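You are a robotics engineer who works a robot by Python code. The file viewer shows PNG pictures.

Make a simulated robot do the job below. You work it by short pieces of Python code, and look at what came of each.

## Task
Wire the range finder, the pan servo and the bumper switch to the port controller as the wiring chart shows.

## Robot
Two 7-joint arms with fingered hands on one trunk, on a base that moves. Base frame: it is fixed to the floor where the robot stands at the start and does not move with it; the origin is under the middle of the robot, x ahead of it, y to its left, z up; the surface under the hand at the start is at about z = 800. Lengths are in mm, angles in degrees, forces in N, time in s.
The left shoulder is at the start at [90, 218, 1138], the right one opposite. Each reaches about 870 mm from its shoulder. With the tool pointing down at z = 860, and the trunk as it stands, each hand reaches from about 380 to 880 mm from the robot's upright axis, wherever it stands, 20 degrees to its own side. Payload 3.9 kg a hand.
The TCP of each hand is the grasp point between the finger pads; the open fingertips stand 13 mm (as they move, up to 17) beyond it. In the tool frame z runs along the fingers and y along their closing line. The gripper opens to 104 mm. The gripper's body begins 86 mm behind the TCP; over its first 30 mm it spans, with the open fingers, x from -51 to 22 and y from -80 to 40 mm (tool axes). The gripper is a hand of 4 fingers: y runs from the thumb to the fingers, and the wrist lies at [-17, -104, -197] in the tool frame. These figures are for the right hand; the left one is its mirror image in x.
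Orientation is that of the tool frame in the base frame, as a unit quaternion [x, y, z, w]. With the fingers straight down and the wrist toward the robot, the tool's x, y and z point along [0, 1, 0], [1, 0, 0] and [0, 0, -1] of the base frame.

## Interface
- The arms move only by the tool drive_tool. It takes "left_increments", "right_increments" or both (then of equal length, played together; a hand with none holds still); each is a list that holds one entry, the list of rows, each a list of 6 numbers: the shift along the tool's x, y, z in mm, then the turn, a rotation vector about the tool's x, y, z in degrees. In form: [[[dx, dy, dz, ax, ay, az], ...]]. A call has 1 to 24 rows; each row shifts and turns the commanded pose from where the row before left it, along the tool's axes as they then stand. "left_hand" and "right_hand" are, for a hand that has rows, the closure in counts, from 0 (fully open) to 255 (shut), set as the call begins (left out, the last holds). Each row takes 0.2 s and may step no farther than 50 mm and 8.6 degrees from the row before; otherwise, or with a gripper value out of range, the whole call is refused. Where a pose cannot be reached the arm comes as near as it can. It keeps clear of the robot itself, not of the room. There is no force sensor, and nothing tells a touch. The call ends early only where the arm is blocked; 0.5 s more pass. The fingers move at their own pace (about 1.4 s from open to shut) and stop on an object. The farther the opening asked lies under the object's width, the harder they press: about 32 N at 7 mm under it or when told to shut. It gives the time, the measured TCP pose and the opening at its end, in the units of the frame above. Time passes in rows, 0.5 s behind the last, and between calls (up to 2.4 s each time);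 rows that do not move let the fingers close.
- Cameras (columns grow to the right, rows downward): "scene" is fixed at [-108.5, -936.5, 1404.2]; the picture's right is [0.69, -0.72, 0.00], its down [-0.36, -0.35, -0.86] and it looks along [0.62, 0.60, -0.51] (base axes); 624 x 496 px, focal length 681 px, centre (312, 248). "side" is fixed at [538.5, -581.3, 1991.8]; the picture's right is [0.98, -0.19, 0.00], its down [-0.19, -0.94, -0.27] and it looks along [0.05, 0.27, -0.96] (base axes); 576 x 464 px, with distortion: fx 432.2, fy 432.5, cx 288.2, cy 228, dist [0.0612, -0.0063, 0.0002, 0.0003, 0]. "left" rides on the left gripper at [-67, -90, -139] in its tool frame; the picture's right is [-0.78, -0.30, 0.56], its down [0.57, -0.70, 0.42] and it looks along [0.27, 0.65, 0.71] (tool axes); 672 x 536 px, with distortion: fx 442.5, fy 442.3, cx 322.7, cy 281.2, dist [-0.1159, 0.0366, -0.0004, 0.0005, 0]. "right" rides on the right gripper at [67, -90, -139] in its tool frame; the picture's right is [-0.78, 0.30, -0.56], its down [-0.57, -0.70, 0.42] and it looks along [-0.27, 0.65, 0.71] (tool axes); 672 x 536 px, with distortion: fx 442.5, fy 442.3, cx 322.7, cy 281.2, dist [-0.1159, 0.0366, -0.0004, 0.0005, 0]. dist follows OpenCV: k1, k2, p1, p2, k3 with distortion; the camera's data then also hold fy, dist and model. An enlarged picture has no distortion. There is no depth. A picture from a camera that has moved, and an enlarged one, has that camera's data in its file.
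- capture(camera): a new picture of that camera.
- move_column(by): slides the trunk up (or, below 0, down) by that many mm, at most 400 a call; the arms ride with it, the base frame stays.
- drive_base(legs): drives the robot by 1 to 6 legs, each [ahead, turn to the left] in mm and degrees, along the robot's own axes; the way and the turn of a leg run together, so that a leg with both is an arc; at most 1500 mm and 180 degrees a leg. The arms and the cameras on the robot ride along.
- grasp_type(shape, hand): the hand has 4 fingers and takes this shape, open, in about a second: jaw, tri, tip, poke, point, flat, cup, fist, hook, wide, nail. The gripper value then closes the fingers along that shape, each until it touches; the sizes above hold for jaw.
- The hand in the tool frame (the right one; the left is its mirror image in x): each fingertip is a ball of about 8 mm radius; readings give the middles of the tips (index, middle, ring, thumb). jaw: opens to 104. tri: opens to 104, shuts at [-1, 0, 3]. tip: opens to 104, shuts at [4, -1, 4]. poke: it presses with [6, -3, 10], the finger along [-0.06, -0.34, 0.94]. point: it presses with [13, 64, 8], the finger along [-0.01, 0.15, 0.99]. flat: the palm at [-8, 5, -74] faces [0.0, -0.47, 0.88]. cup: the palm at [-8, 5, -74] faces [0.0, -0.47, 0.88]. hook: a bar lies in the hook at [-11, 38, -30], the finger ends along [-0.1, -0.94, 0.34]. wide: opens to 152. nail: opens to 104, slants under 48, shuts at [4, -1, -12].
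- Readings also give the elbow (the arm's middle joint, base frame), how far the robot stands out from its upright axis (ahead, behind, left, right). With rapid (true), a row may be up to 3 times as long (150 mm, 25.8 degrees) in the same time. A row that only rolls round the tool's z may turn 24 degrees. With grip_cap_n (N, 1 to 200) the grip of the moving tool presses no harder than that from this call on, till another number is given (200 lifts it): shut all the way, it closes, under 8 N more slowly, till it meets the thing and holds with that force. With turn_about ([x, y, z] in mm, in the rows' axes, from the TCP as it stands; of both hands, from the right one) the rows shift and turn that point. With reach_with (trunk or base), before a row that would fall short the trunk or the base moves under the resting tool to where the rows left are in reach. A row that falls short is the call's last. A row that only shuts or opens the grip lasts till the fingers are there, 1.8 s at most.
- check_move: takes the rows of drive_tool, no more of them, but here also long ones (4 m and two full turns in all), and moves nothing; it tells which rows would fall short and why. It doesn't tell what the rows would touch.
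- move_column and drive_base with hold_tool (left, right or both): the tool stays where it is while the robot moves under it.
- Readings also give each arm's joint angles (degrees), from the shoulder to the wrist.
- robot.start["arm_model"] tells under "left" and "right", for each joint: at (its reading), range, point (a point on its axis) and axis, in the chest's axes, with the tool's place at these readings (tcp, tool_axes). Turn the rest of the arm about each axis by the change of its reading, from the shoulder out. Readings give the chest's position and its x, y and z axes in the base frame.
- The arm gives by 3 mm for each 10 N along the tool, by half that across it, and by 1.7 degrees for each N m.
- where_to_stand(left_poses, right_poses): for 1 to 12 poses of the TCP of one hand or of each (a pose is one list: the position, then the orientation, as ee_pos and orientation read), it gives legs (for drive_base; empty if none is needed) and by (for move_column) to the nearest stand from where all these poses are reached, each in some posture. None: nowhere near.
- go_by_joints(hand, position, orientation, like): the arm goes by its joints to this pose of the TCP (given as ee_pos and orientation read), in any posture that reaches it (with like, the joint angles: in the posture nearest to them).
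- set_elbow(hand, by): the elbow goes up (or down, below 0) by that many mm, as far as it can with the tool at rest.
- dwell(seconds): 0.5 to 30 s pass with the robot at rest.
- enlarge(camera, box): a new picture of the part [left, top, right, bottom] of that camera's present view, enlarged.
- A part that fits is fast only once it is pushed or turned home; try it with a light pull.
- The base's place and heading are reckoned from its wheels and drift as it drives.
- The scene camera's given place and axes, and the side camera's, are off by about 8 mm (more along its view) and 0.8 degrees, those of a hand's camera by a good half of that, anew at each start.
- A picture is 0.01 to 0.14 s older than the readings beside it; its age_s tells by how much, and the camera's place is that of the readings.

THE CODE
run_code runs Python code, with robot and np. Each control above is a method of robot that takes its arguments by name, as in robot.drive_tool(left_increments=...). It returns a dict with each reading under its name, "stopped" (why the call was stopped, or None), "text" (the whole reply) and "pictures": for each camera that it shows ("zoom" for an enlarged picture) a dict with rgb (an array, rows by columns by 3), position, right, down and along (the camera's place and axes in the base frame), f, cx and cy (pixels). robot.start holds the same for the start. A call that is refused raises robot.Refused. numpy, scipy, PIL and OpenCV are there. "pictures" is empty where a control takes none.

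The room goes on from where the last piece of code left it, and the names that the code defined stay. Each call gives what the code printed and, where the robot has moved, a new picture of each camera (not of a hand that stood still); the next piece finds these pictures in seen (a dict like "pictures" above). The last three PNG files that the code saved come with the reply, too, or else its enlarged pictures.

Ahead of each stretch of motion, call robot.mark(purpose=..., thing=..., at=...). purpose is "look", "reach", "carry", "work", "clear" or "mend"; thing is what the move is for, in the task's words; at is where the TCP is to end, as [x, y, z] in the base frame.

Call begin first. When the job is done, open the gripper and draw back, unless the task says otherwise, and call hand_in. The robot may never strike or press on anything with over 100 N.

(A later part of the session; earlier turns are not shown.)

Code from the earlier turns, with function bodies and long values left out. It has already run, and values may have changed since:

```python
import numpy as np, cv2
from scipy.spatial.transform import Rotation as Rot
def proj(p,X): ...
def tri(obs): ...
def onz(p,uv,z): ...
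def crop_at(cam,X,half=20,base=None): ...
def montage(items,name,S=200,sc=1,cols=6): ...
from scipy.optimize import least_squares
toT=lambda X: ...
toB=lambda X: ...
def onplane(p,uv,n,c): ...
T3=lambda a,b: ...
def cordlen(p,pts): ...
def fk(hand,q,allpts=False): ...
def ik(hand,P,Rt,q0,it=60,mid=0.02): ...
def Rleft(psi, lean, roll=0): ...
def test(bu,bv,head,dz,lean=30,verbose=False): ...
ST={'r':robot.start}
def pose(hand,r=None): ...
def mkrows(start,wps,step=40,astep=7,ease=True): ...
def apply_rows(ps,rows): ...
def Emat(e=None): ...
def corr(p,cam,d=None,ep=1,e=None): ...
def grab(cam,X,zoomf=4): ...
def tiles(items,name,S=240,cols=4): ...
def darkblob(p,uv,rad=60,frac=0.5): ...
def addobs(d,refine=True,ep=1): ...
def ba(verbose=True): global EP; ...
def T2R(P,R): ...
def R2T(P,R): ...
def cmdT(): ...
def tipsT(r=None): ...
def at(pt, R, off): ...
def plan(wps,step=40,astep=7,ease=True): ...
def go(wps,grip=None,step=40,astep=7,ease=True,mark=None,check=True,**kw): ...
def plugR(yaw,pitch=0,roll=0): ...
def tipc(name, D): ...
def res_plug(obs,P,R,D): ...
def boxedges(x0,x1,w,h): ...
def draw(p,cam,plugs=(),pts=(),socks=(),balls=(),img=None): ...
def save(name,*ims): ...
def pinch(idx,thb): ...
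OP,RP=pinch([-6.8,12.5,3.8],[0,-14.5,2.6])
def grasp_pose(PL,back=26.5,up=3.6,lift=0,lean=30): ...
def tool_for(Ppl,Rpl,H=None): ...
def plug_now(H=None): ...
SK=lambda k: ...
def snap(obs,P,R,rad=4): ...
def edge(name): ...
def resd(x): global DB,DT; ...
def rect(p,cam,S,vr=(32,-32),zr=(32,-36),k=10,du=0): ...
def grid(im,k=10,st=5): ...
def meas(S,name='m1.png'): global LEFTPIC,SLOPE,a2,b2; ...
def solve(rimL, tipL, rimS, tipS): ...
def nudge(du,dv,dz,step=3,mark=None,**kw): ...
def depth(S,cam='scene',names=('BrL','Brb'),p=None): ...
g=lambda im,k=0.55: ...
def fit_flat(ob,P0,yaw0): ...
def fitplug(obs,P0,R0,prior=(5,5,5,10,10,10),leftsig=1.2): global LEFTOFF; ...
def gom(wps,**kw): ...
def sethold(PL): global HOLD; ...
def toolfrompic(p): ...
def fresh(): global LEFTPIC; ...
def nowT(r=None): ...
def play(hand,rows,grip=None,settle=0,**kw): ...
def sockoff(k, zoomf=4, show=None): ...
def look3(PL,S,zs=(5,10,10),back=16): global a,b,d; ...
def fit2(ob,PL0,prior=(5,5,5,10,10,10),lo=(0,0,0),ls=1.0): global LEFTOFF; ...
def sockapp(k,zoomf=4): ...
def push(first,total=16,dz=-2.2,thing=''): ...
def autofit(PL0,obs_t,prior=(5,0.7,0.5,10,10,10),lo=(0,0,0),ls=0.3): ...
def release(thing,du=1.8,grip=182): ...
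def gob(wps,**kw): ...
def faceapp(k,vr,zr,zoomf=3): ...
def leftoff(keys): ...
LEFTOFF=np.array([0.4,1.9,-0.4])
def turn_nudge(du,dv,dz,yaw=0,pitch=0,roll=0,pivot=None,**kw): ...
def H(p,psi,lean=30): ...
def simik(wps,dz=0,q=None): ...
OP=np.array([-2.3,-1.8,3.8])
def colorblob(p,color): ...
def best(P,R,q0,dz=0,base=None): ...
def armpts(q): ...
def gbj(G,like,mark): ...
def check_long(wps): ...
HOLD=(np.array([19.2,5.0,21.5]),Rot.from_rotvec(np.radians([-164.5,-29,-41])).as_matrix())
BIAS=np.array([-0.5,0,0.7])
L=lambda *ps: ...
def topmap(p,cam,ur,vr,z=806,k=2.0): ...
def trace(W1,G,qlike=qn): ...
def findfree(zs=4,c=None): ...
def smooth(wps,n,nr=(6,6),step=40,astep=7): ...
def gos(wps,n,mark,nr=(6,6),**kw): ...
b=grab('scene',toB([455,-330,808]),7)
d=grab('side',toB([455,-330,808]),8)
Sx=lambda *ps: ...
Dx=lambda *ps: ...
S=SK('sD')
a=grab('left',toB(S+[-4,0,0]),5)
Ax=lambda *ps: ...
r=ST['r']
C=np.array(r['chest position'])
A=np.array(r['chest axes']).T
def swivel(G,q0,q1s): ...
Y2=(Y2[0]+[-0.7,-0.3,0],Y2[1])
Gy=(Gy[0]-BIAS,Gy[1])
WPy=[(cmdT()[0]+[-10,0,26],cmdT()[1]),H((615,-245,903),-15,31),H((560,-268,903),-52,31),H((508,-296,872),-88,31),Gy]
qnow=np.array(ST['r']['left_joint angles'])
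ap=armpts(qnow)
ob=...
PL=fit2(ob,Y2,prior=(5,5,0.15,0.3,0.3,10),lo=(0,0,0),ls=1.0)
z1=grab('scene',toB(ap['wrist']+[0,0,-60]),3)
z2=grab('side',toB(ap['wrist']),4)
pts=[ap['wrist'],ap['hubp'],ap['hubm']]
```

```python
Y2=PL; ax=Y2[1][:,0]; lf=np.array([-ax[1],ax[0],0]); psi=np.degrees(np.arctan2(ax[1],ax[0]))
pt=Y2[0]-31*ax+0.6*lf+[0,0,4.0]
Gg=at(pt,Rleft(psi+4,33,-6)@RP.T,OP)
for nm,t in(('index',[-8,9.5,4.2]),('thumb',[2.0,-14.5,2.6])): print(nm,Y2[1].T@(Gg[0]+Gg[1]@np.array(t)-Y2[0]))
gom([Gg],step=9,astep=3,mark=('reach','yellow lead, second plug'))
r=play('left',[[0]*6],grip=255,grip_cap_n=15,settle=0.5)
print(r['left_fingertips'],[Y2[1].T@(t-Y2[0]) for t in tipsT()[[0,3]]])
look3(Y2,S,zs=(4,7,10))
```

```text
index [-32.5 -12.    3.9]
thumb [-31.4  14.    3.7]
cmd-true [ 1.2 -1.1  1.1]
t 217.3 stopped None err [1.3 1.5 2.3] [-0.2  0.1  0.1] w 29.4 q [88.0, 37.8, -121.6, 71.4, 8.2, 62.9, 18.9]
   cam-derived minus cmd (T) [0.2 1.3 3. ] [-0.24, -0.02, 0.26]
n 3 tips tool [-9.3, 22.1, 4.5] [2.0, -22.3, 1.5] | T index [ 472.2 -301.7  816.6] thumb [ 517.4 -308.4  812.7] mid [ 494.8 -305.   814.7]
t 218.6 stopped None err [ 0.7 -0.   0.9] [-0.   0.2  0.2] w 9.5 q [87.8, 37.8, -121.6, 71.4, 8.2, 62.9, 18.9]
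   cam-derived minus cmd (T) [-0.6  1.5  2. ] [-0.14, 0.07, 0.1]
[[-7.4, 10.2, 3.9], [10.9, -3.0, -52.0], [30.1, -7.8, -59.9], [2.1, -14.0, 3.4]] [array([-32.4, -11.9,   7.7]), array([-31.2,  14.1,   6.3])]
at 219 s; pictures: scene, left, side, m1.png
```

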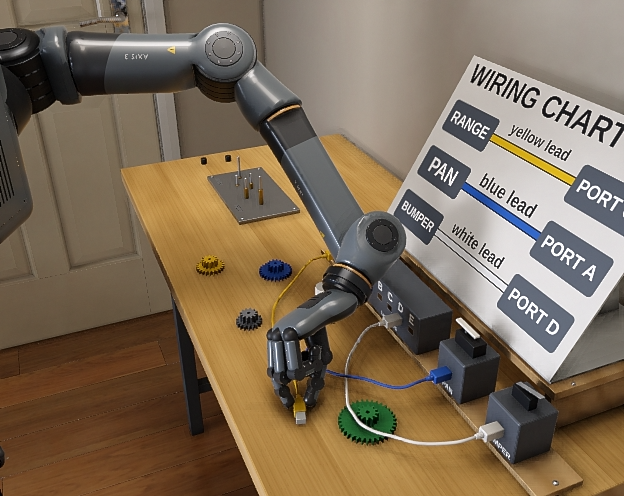

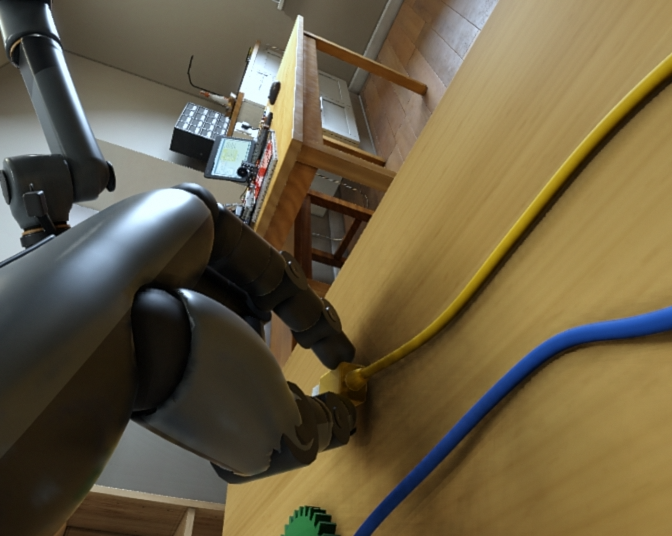

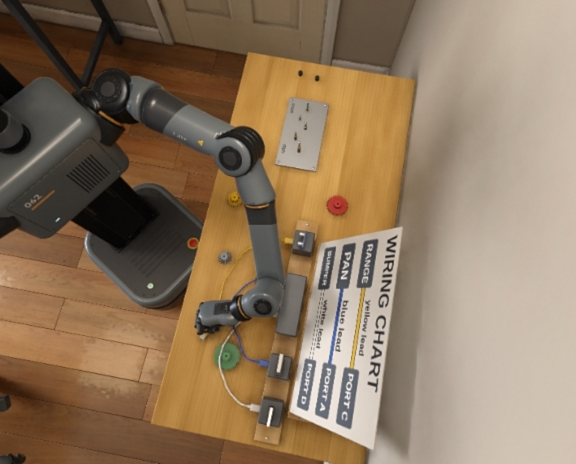

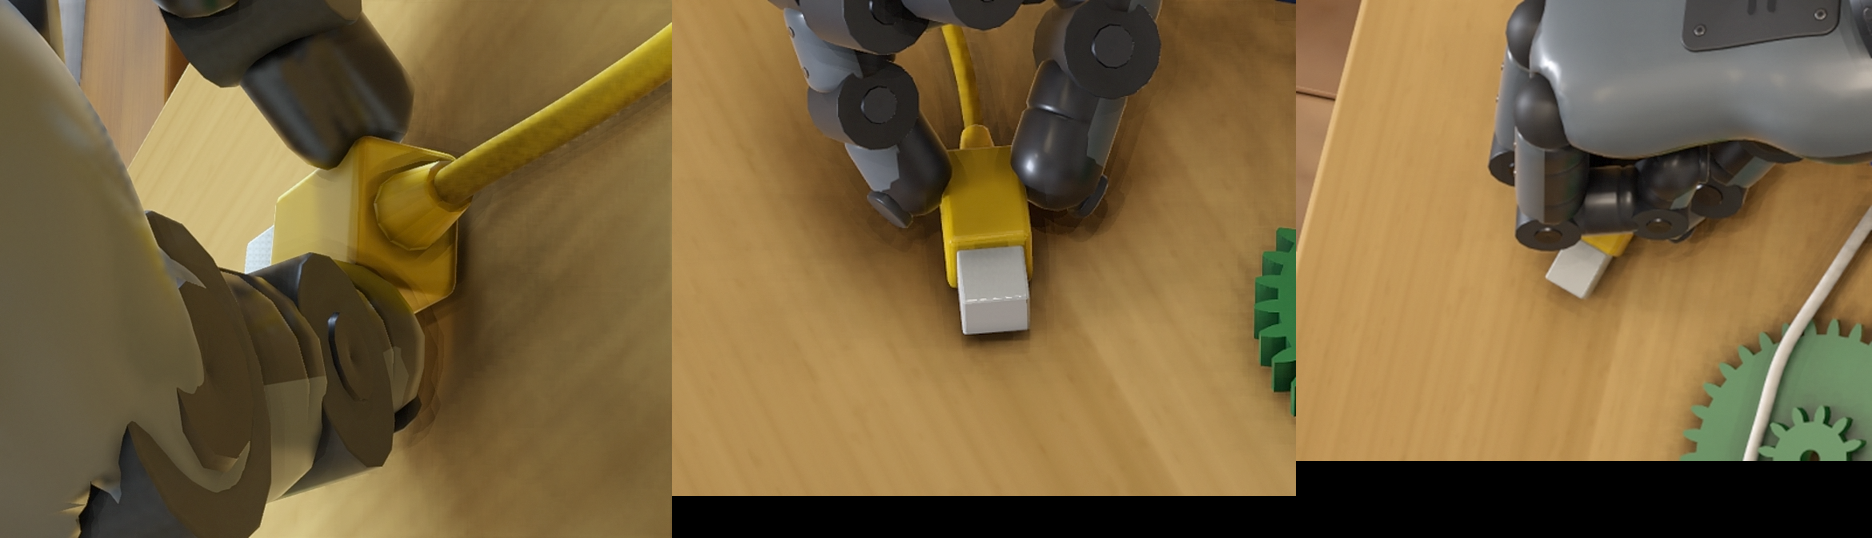

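```python
ob=[('left',a,{'BtR':[(288,189),(310,174)],'Bft':[(275,215),(274,245)],'BbL':[(425,306),(445,295)],'Brb':[(456,240),(455,275)],'BrR':[(385,139),(430,151)],'TtR':[(254,237),(268,228)],'Tft':[(247,252),(246,268)]}),
    ('scene',b,{'Tfb':Sx((975,333),(1020,331)),'TfL':Sx((1029,305),(1029,322)),'Brt':Sx((955,149),(1002,146)),'BbR':Sx((943,230),(946,270)),'BfL':Sx((1033,245),(1033,268))})]
PL=fit2(ob,Y2,prior=(5,5,0.4,3,3,10),lo=(0,0,0),ls=1.2); sethold(PL)
Pm,Rm=nowT()
for nm,t in(('index',[-7.7,9.8,4.1]),('thumb',[2.0,-14.2,2.9])): print(nm,PL[1].T@(Pm+LEFTOFF+Rm@np.array(t)-PL[0]))
S=SK('sC')
TF=lambda u,v,z,yaw:(lambda G:(G[0]-BIAS,G[1]))(tool_for(np.array([u,v,z],float)+31*plugR(yaw)[:,0],plugR(yaw)))
G8=tool_for(S+[-10,0,0.3],plugR(0)); G8=(G8[0]-BIAS,G8[1]); G25=(G8[0]+[-14,0,8],G8[1])
WP=[TF(497,-302,835,-103),TF(520,-282,875,-85),TF(562,-250,895,-50),TF(600,-220,872,-15),G25,G8]
simik(WP); check_long(WP)
```

```text
P [486.84, -336.65, 806.4] yaw,pitchup,roll -107.7 -0.1 -0.9 leftoff [1.66, 0.53, -0.45] sd [0.2, 0.43, 0.41, 0.44, 0.84, 0.29] res []
P [486.85, -336.51, 806.56] yaw,pitchup,roll -107.3 0.3 -0.4 leftoff [0.9, 0.03, -0.76] sd [0.2, 0.42, 0.41, 0.47, 0.81, 0.3] res [('le:BtR', -2.3), ('le:BtR', -1.7), ('sc:TfL', -2.0)]
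rel. socket [-189.2  -98.1  -33.1]
hold [18.9  6.8 26.5] [-160.2  -33.1  -47.8]
index [-32.  -12.5   6.3]
thumb [-32.8  13.4   5.7]
[ 497. -302.  845.] [ 68.  45. -86.  73. -28.  63.  43.] 0.0 52 elbow [ 537.  119. 1074.]
[ 520. -282.  885.] [ 61.  57. -74.  88. -36.  49.  60.] 0.0 56 elbow [ 534.  187. 1076.]
[ 562. -250.  905.] [ 65.  73. -81. 108. -49.  15.  93.] 0.0 36 elbow [ 521.  252. 1130.]
[ 600. -220.  882.] [ 64.  73. -89. 126.   0. -39.  57.] 0.0 18 elbow [ 520.  255. 1122.]
[ 621. -209.  858.] [ 47.  64. -73. 123.  -0. -56.  53.] 0.0 21 elbow [ 509.  247. 1048.]
[ 635. -209.  850.] [ 40.  60. -66. 120.  -0. -55.  47.] 0.0 24 elbow [ 499.  249. 1021.]
every row is in reach
left fingertips at the last pose, as now bent (base frame): [[499.0, -453.0, 846.0], [489.0, -424.0, 898.0], [502.0, -417.0, 913.0], [509.0, -429.0, 845.0]]
at 219 s; pictures: scene, side, fit.png
```

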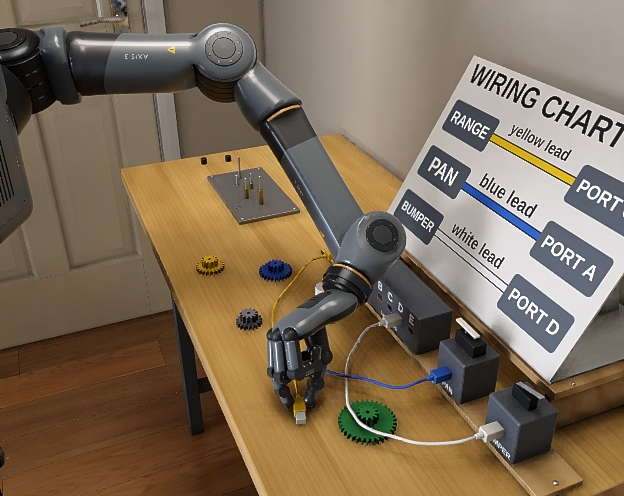

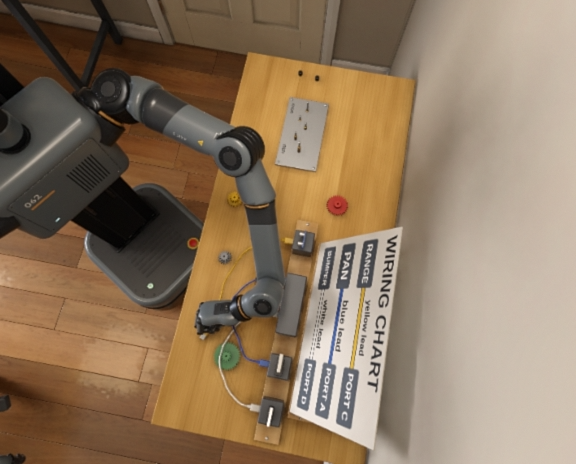

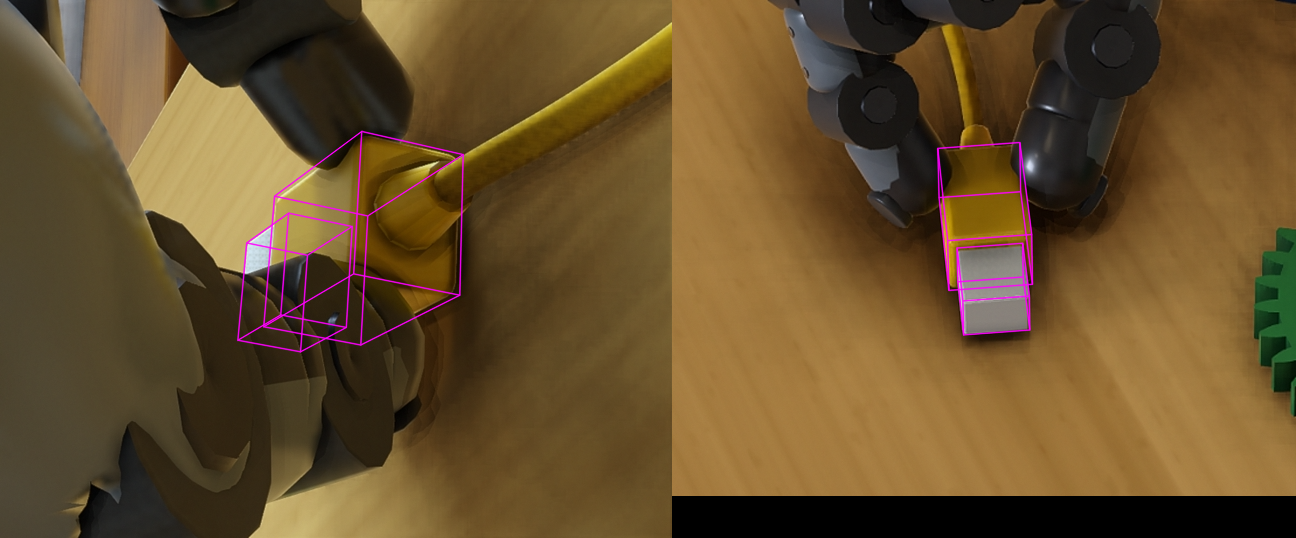

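```python
for nm,h in (('y1 pick',([17.2,4.7,23.2],[-165.1,-27.5,-49.0])),('y1 at R',([20.1,5.5,20.4],[-166.9,-25.7,-34.8])),('now',(HOLD[0],np.degrees(Rot.from_matrix(HOLD[1]).as_rotvec())))):
    Rh=Rot.from_rotvec(np.radians(h[1])).as_matrix(); print(nm,[ (Rh.T@(np.array(t)-h[0])).round(1).tolist() for t in ([-7.7,9.8,4.1],[2.0,-14.2,2.9])])
bb=grab('scene',toB(PL[0]-28*PL[1][:,0]+[0,0,4]),14)
Pm,Rm=nowT(); balls=[Pm+LEFTOFF+Rm@np.array(t) for t in ([-7.7,9.8,4.1],[2.0,-14.2,2.9])]
save('m1.png',g(bb['rgb'],0.65),draw(bb,'scene',[PL],balls=balls,img=g(bb['rgb'],0.65)))
```

```text
y1 pick [[-28.8, -12.8, 4.1], [-28.2, 13.0, 5.8]]
y1 at R [[-29.9, -11.7, 5.4], [-28.1, 14.2, 5.5]]
now [[-32.0, -12.5, 6.3], [-32.8, 13.4, 5.7]]
at 219 s; pictures: m1.png
```

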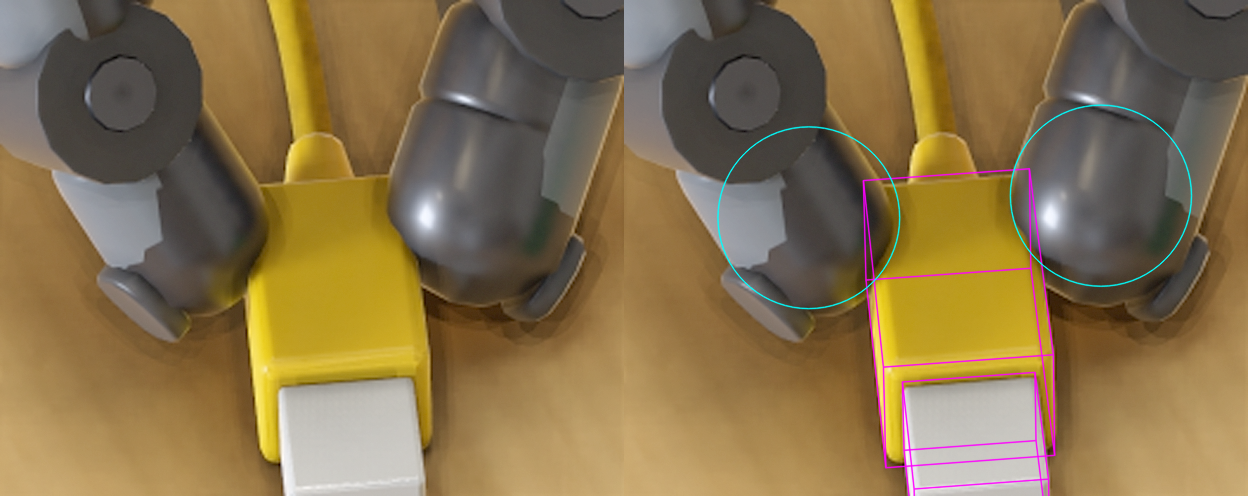

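```python
G8=tool_for(S+[-13,0.5,0.5],plugR(0)); G8=(G8[0]-BIAS,G8[1]); G25=(G8[0]+[-12,1,10],G8[1])
WP=[TF(497,-302,835,-104),TF(520,-282,878,-86),TF(562,-250,902,-52),TF(598,-218,878,-16),G25,G8]
gos(WP,24,('carry','yellow lead plug to port C'),nr=(3,4),settle=0.5)
print(plug_now()[0]-S)
look3(plug_now(),S)
```

```text
max step 18.2 5.5
t 224.4 stopped None err [ 0.3  1.9 -1.6] [-0.2  0.  -0.1] w 9.5 q [51.9, 65.3, -80.1, 120.2, -2.0, -52.9, 58.8]
   cam-derived minus cmd (T) [-1.  -0.2 -0.9] [-0.26, 0.03, -0.09]
[-13.5   0.2  -1.1]
at 225 s; pictures: scene, left, side, m1.png
```

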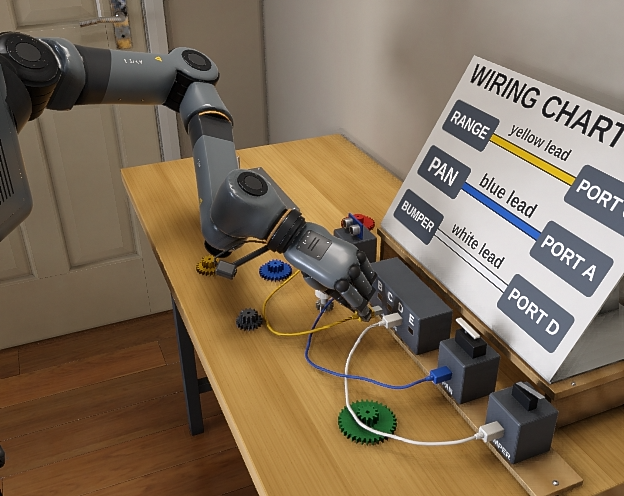

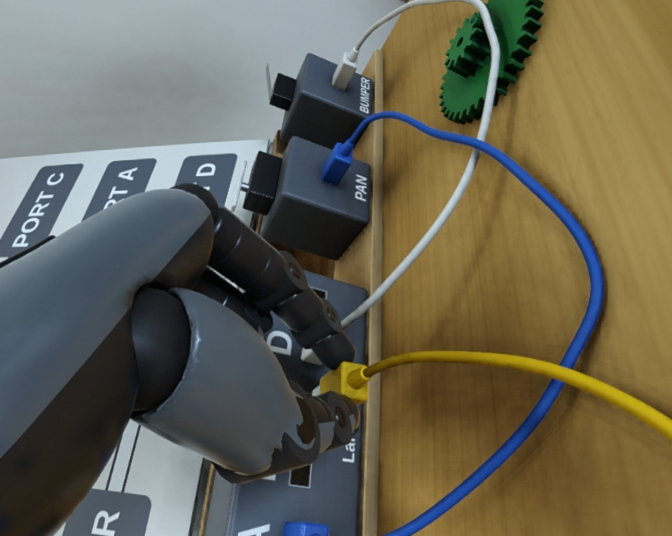

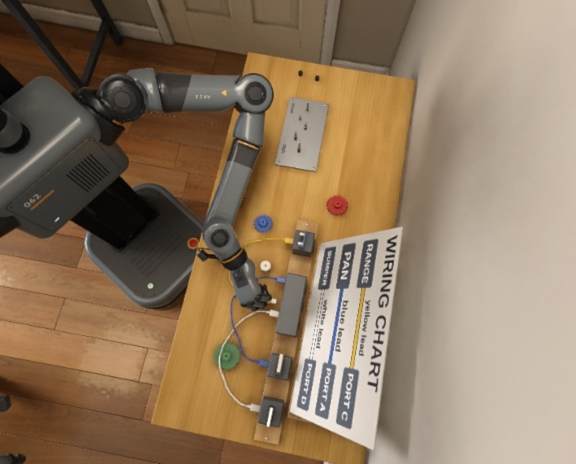

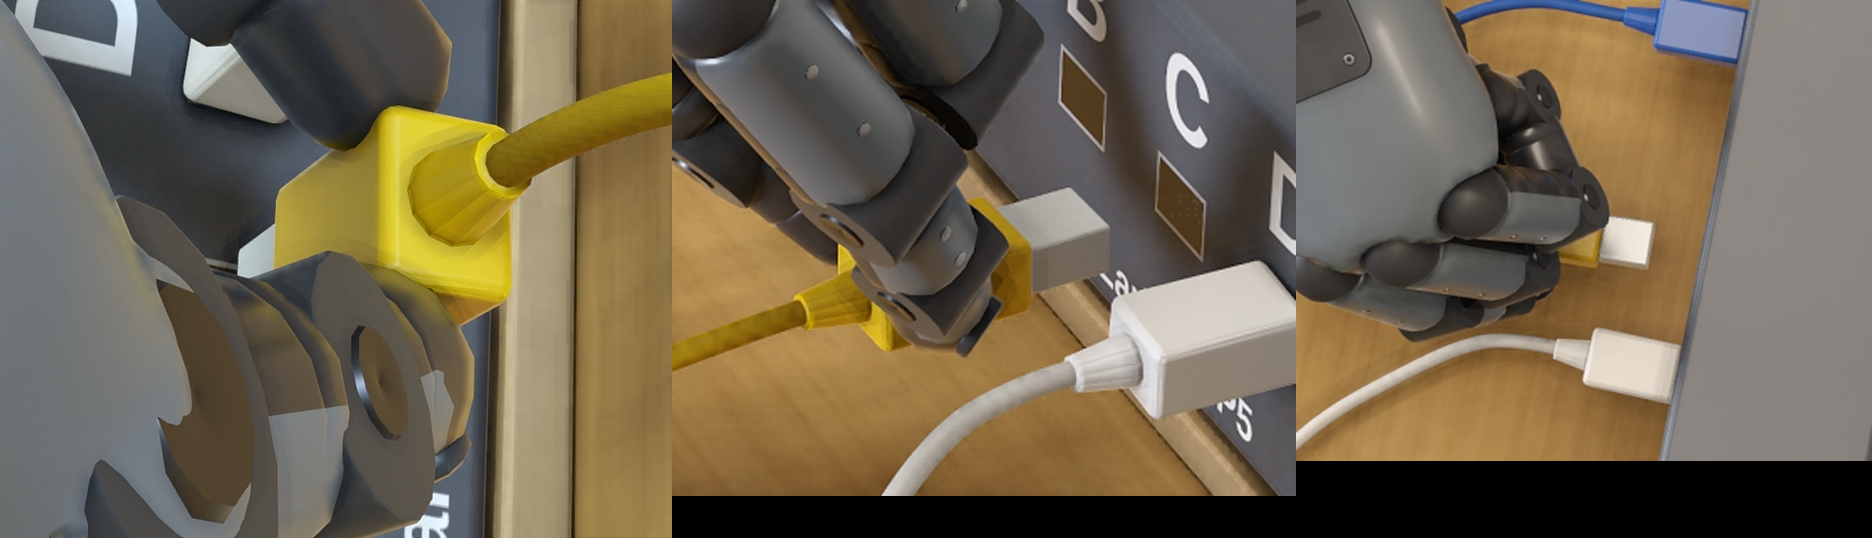

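```python
lo=leftoff(['sB',('sP',(14,-10),(-18,-28)),('sU',(24,0),(-18,-28))])
ob=[('left',a,{'BtR':[(292,179),(322,156),(372,122)],'Bft':[(277,210),(275,255)],'BrR':[(415,108),(475,121)],'Brb':[(510,215),(510,280)],'BbL':[(495,306),(468,322)],'TtR':[(250,241),(268,229)],'Tft':[(239,258),(238,268)]}),
    ('scene',b,{'TtL':Sx((1012,205),(1058,191)),'Tft':Sx((1080,197),(1102,222)),'TfR':Sx((1109,240),(1108,265)),'TbR':Sx((1050,289),(1095,276)),'Brb':Sx((868,330),(880,344)),'BrL':Sx((839,245),(838,265)),'BbR':Sx((895,349),(1012,316))}),
    ('side',d,{'Tft':Dx((1653,230),(1649,258)),'TtL':Dx((1620,216),(1645,220)),'TbR':Dx((1608,263),(1638,267))})]
PL=fit2(ob,plug_now(),prior=(5,5,5,10,10,10),lo=lo,ls=0.7); sethold(PL)
print([ (HOLD[1].T@(np.array(t)-HOLD[0])).round(1).tolist() for t in ([-7.7,9.8,4.1],[2.0,-14.2,2.9])])
```

```text
sB -0.55 -0.2 score 0.67
('sP', (14, -10), (-18, -28)) -0.3 0.1 score 0.99
('sU', (24, 0), (-18, -28)) 0.0 0.1 score 0.97
leftoff [-0.39, 0.63, 0.16]
P [662.6, -206.77, 838.4] yaw,pitchup,roll 1.3 0.3 -2.0 leftoff [0.36, 0.33, 0.01] sd [0.14, 0.21, 0.2, 0.98, 0.28, 0.29] res [('le:BtR', -2.7), ('sc:Tft', -1.7), ('sc:Brb', -1.8)]
P [662.28, -207.06, 838.83] yaw,pitchup,roll 1.4 0.5 -2.1 leftoff [0.22, -0.08, 0.23] sd [0.14, 0.23, 0.21, 0.87, 0.25, 0.28] res [('le:BtR', -3.7), ('si:TbR', -3.6)]
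rel. socket [-13.9   1.4  -0.8]
hold [19.   6.1 26.4] [-162.3  -30.6  -47.7]
[[-32.0, -12.6, 6.3], [-32.1, 13.3, 6.5]]
at 225 s; pictures: fit.png
```

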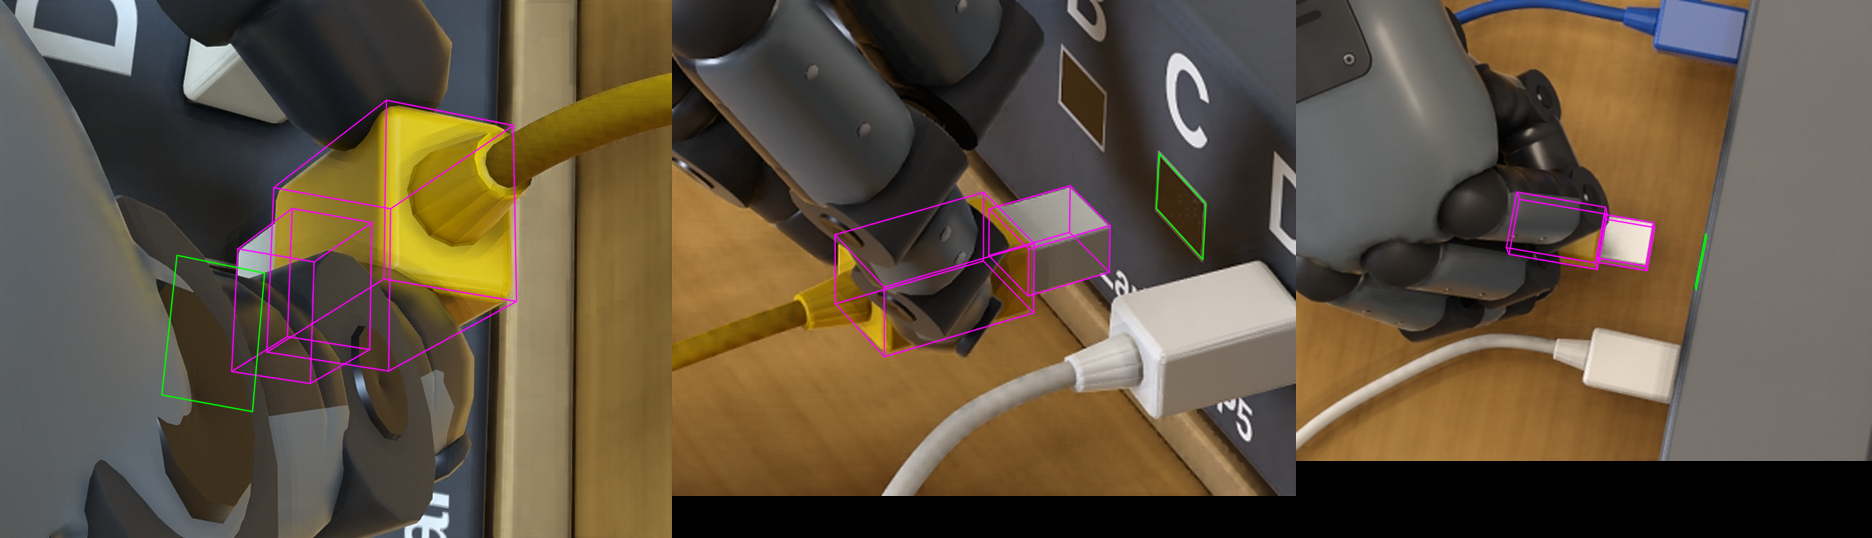

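```python
gom([tool_for(S+[-2.2,0,0],plugR(0.5,0,-1.0))],step=4,astep=2.5,mark=('carry','yellow lead plug to port C'),grip=255,grip_cap_n=18,settle=0.5)
print(plug_now()[0]-S)
look3(plug_now(),S); meas(S,'m2.png')
```

```text
cmd-true [ 1.1 -0.3  0.5]
t 225.8 stopped None err [2.4 1.  0. ] [-0.1  0.1  0.2] w 7.1 q [53.5, 65.7, -80.0, 118.7, 1.6, -50.9, 56.4]
   cam-derived minus cmd (T) [0.4 0.1 0.9] [-0.12, 0.0, 0.26]
n 3 tips tool [-8.2, 11.8, 5.2] [1.5, -14.0, 2.9] | T index [ 644.5 -223.5  846.9] thumb [ 642.8 -195.9  847.3] mid [ 643.7 -209.7  847.1]
[-0.7 -0.   1.5]
at 226 s; pictures: scene, left, side, m1.png, m2.png
```

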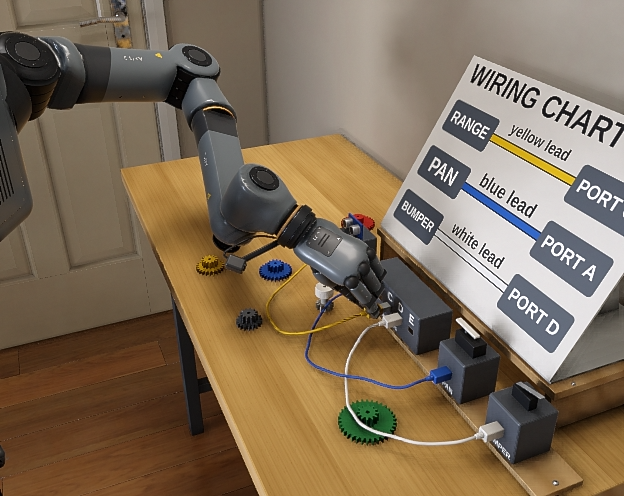

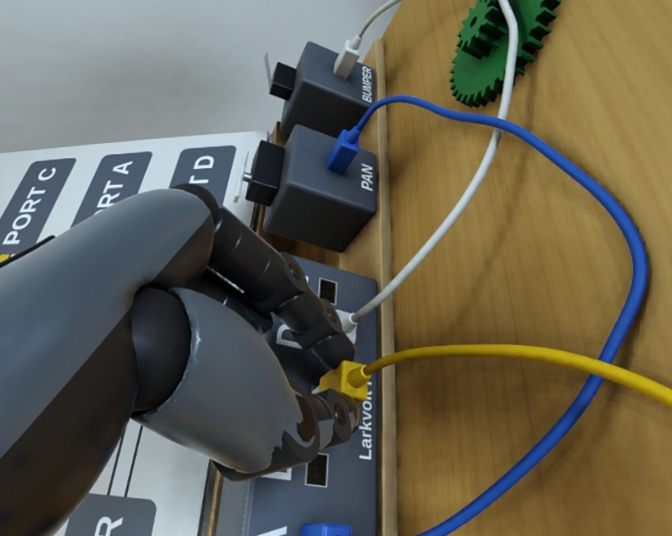

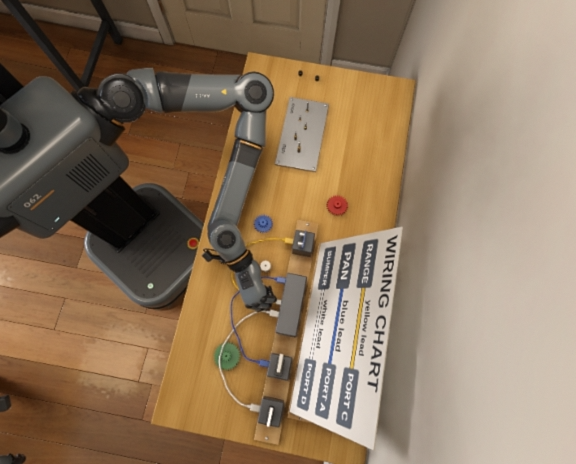

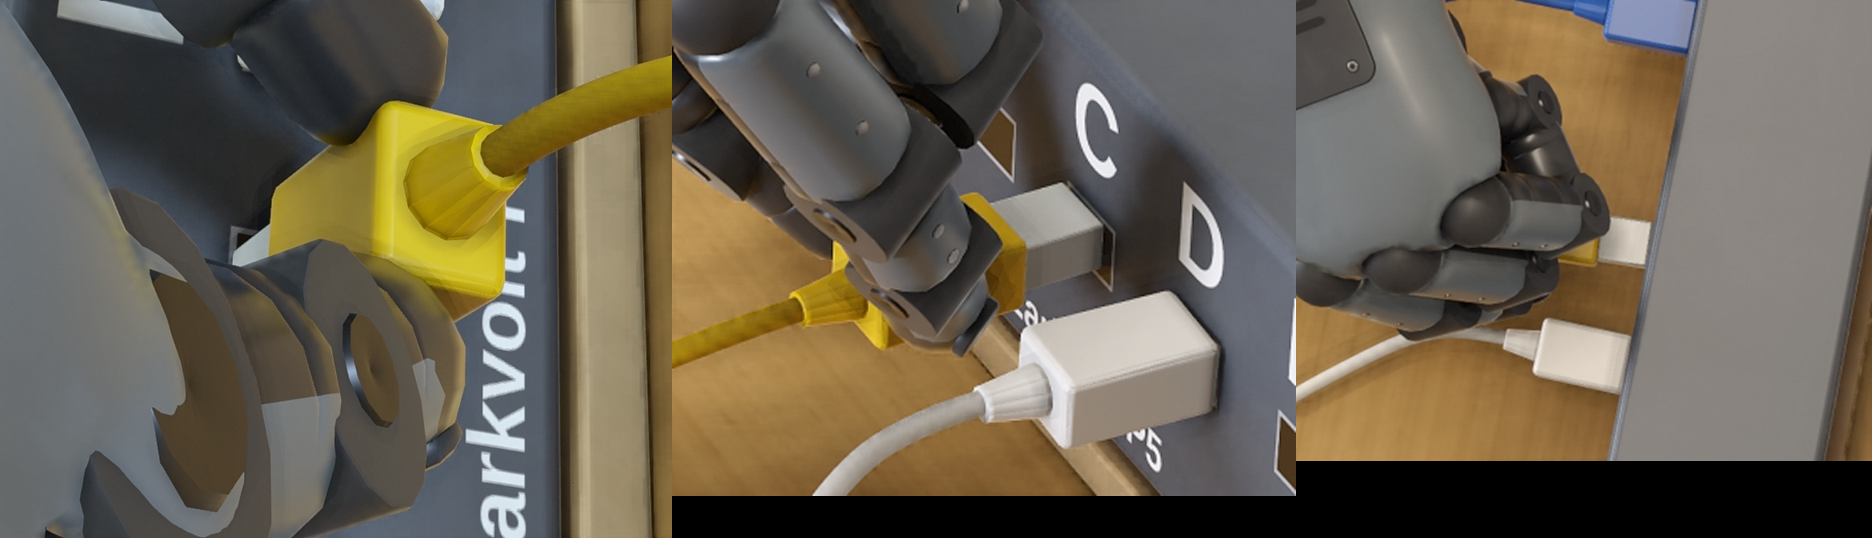

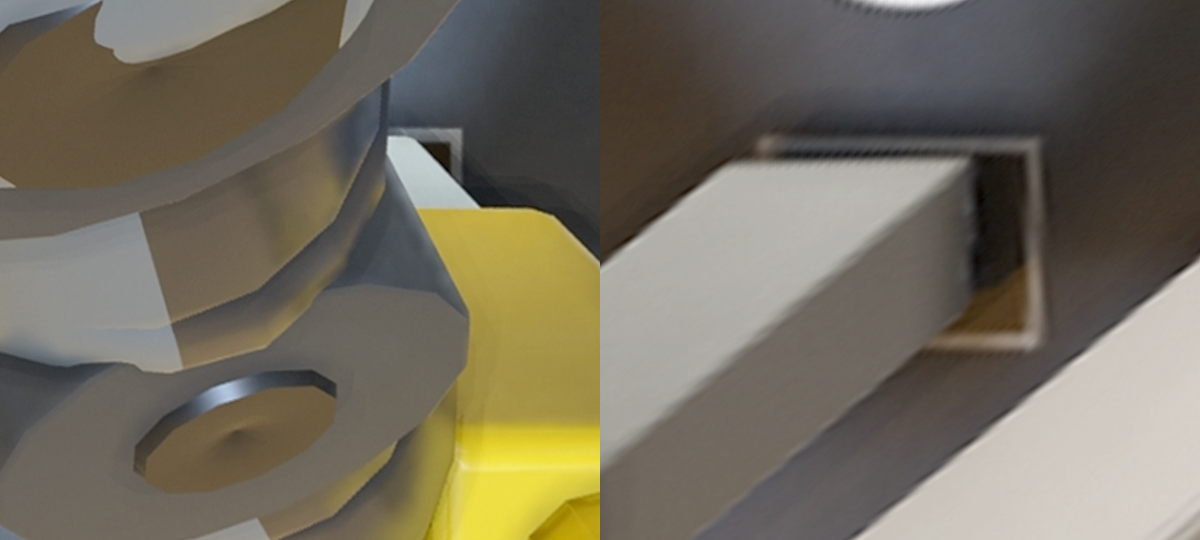

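```python
solve((462,128),(410,138),(443,135),(371,157))
lo=leftoff(['sB',('sP',(14,-10),(-18,-28)),('sU',(24,0),(-18,-28))])
ob=[('left',a,{'BtR':[(290,175),(320,152),(370,117)],'Bft':[(272,205),(270,245)],'BrR':[(410,102),(470,116)],'Brb':[(503,210),(503,275)],'BbL':[(490,301),(463,317)],'TtR':[(245,240),(264,227)],'Tft':[(235,256)]}),
    ('scene',b,{'TtL':Sx((1005,200),(1050,186)),'Tft':Sx((1074,192),(1096,217)),'TfR':Sx((1103,235),(1102,260)),'TbR':Sx((1045,283),(1090,271)),'Brb':Sx((864,328),(876,342)),'BrL':Sx((834,245),(833,265)),'BbR':Sx((892,347),(1010,312))}),
    ('side',d,{'TtL':Dx((1618,216),(1642,220)),'TbR':Dx((1606,263),(1636,267))})]
PL=fit2(ob,plug_now(),prior=(5,5,5,10,10,10),lo=lo,ls=0.7); sethold(PL)
```

```text
gap,dv,dz [0.52, 1.38, 0.91] res [0.]
sB -1.05 0.4 score 0.85
('sP', (14, -10), (-18, -28)) -0.2 0.6 score 0.99
('sU', (24, 0), (-18, -28)) 0.6 0.6 score 0.97
leftoff [-1.06, 1.23, -0.02]
P [675.69, -207.16, 840.96] yaw,pitchup,roll 1.8 0.3 1.3 leftoff [0.31, 0.31, 0.16] sd [0.17, 0.23, 0.23, 1.07, 0.31, 0.32] res [('le:BtR', -3.1)]
P [675.43, -207.16, 841.06] yaw,pitchup,roll 1.9 0.7 1.6 leftoff [0.44, -0.0, -0.09] sd [0.16, 0.24, 0.22, 0.97, 0.29, 0.31] res [('le:BtR', -3.6), ('si:TbR', -2.5)]
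rel. socket [-0.7  1.3  1.4]
hold [19.4  6.3 26.7] [-160.5  -29.7  -45.5]
at 226 s; pictures: fit.png
```

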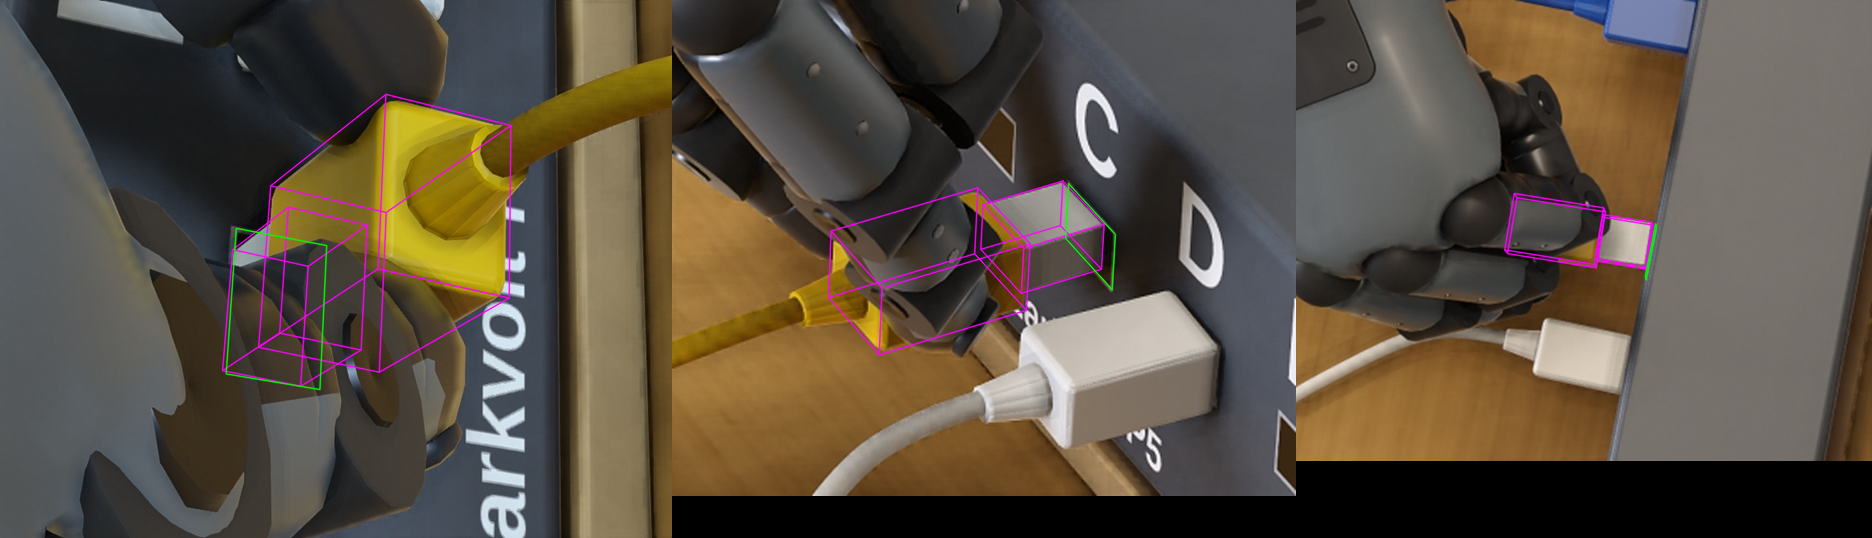

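```python
P,R=cmdT()
go([(P+[-0.2,-1.3,-1.05],R),(P+[0.6,-1.35,-1.1],R),(P+[3,-1.35,-1.1],R),(P+[7.8,-1.1,-1.0],R)],step=1.9,ease=False,check=False,mark=('work','yellow lead plug into port C'),settle=0.5)
print('cmd',cmdT()[0],'now',nowT()[0])
look3((S+[7,0,0],plugR(0)),S); depth(S)
```

```text
t 228.0 stopped None err [-0.2  0.3  1.1] [-0.2  0.1  0.1] w 8.3 q [53.7, 65.3, -79.8, 117.3, 2.1, -49.8, 55.9]
   cam-derived minus cmd (T) [-1.2  0.4  1.1] [-0.07, 0.11, 0.19]
n 6 tips tool [-7.8, 10.7, 4.0] [2.1, -12.6, 2.1] | T index [ 649.9 -223.1  846.9] thumb [ 649.4 -197.7  847.7] mid [ 649.7 -210.4  847.3]
cmd [ 651.8 -210.4  850.5] now [ 650.5 -210.   851.5]
depth by ('BrL', 'Brb') [5.0, 9.9]
at 228 s; pictures: scene, left, side, m1.png
```

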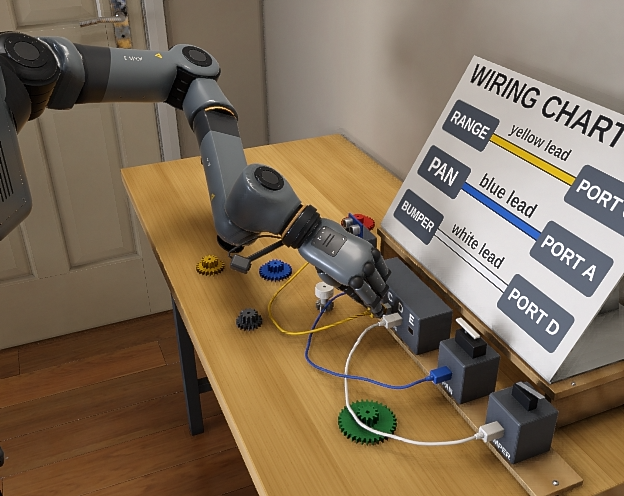

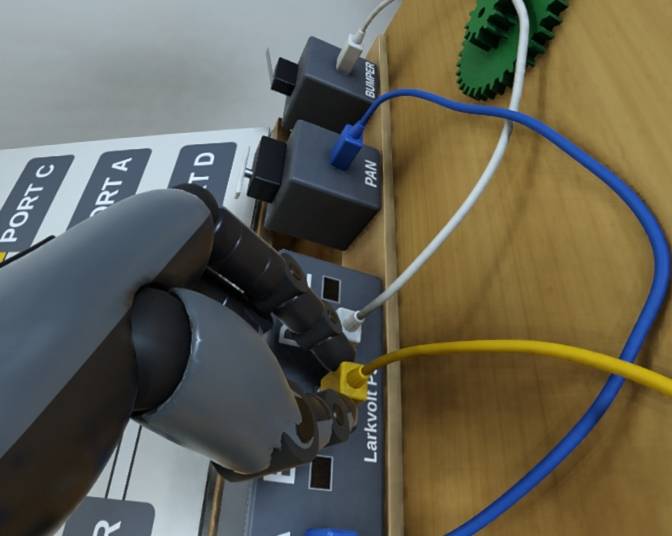

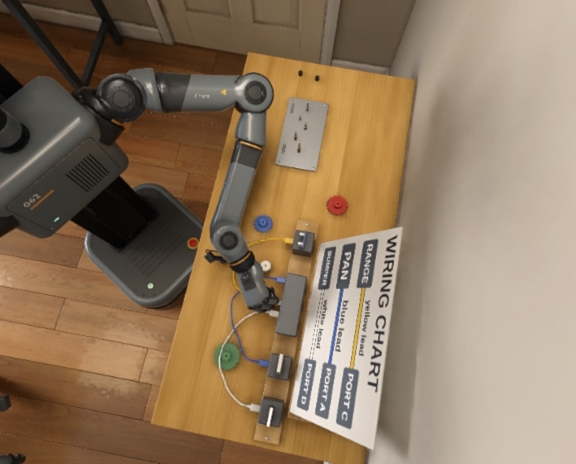

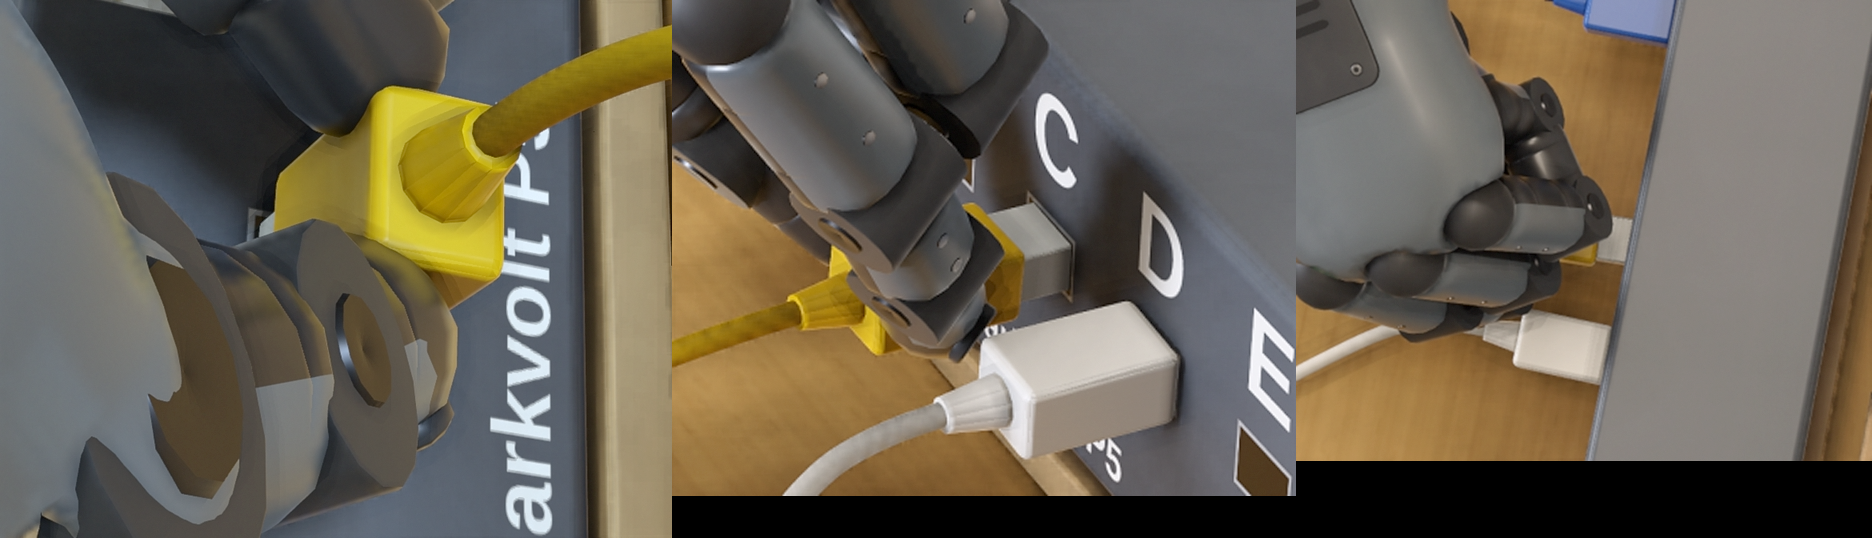

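```python
lo=leftoff(['sB','sE',('sP',(14,-10),(-18,-28)),('sU',(24,0),(-18,-28))])
ob=[('left',a,{'BtR':[(293,160),(315,142),(368,101)],'Bft':[(277,190),(275,225)],'BrR':[(410,88),(470,101)],'Brb':[(502,195),(502,260)],'BbL':[(488,284),(462,302)]}),
    ('scene',b,{'TtL':Sx((1000,210),(1025,204)),'TbR':Sx((1035,298),(1058,292)),'Brb':Sx((862,334),(873,348)),'BrL':Sx((831,252),(830,272)),'BbR':Sx((890,353),(1005,321)),'BfR':Sx((1023,265),(1020,305)),'Bft':Sx((985,212),(1012,243))})]
PL=fit2(ob,(S+[6,0,0],plugR(0)),prior=(5,.5,.4,3,10,10),lo=lo,ls=0.5)
```

```text
sB 0.1 0.1 score 0.9
sE 0.35 -0.05 score 0.95
('sP', (14, -10), (-18, -28)) 1.0 0.0 score 0.99
('sU', (24, 0), (-18, -28)) 1.7 -0.2 score 0.96
leftoff [-1.03, 0.14, 0.53]
P [680.72, -208.41, 839.7] yaw,pitchup,roll 2.1 -2.1 1.2 leftoff [-0.03, 0.16, 0.03] sd [0.2, 0.3, 0.23, 0.91, 0.45, 0.54] res [('le:BtR', -3.6), ('sc:Brb', -2.6), ('sc:Brb', -1.8), ('sc:Bft', -1.6)]
P [680.6, -208.5, 839.76] yaw,pitchup,roll 1.9 -1.9 0.9 leftoff [0.03, 0.11, -0.09] sd [0.19, 0.29, 0.23, 0.83, 0.37, 0.47] res [('le:BtR', -4.7)]
rel. socket [ 4.5 -0.1  0.1]
at 228 s; pictures: fit.png
```

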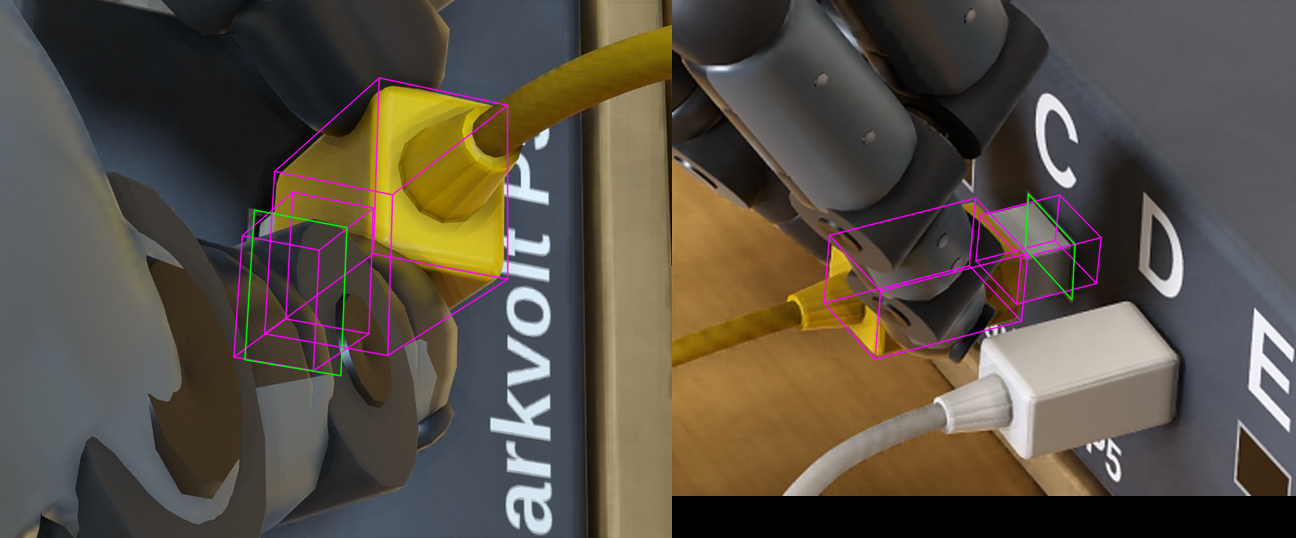

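```python
P,R=cmdT()
go([(P+[3,0.3,-1.1],R),(P+[14.3,-0.2,-1.9],R)],step=2.8,ease=False,check=False,mark=('work','yellow lead plug into port C'),grip=255,grip_cap_n=24,settle=0.5)
print('cmd',cmdT()[0],'now',nowT()[0])
look3((S+[12,0,0],plugR(0)),S); depth(S); depth(SK('sD'))
```

```text
t 230.0 stopped None err [-5.5  3.   1.7] [ 0.2  0.1 -0.2] w 7.5 q [55.7, 65.8, -81.1, 115.9, 3.5, -47.9, 56.0]
   cam-derived minus cmd (T) [-6.8 -0.5  1.6] [0.12, 0.21, -0.12]
n 6 tips tool [-8.1, 9.3, 4.3] [1.9, -14.2, 1.7] | T index [ 658.1 -223.   844.8] thumb [ 657.4 -197.3  846.3] mid [ 657.8 -210.2  845.5]
cmd [ 666.1 -210.6  848.6] now [ 659.3 -211.1  850.2]
depth by ('BrL', 'Brb') [13.3, 13.1]
depth by ('BrL', 'Brb') [12.9, 12.8]
at 230 s; pictures: scene, left, side, m1.png
```

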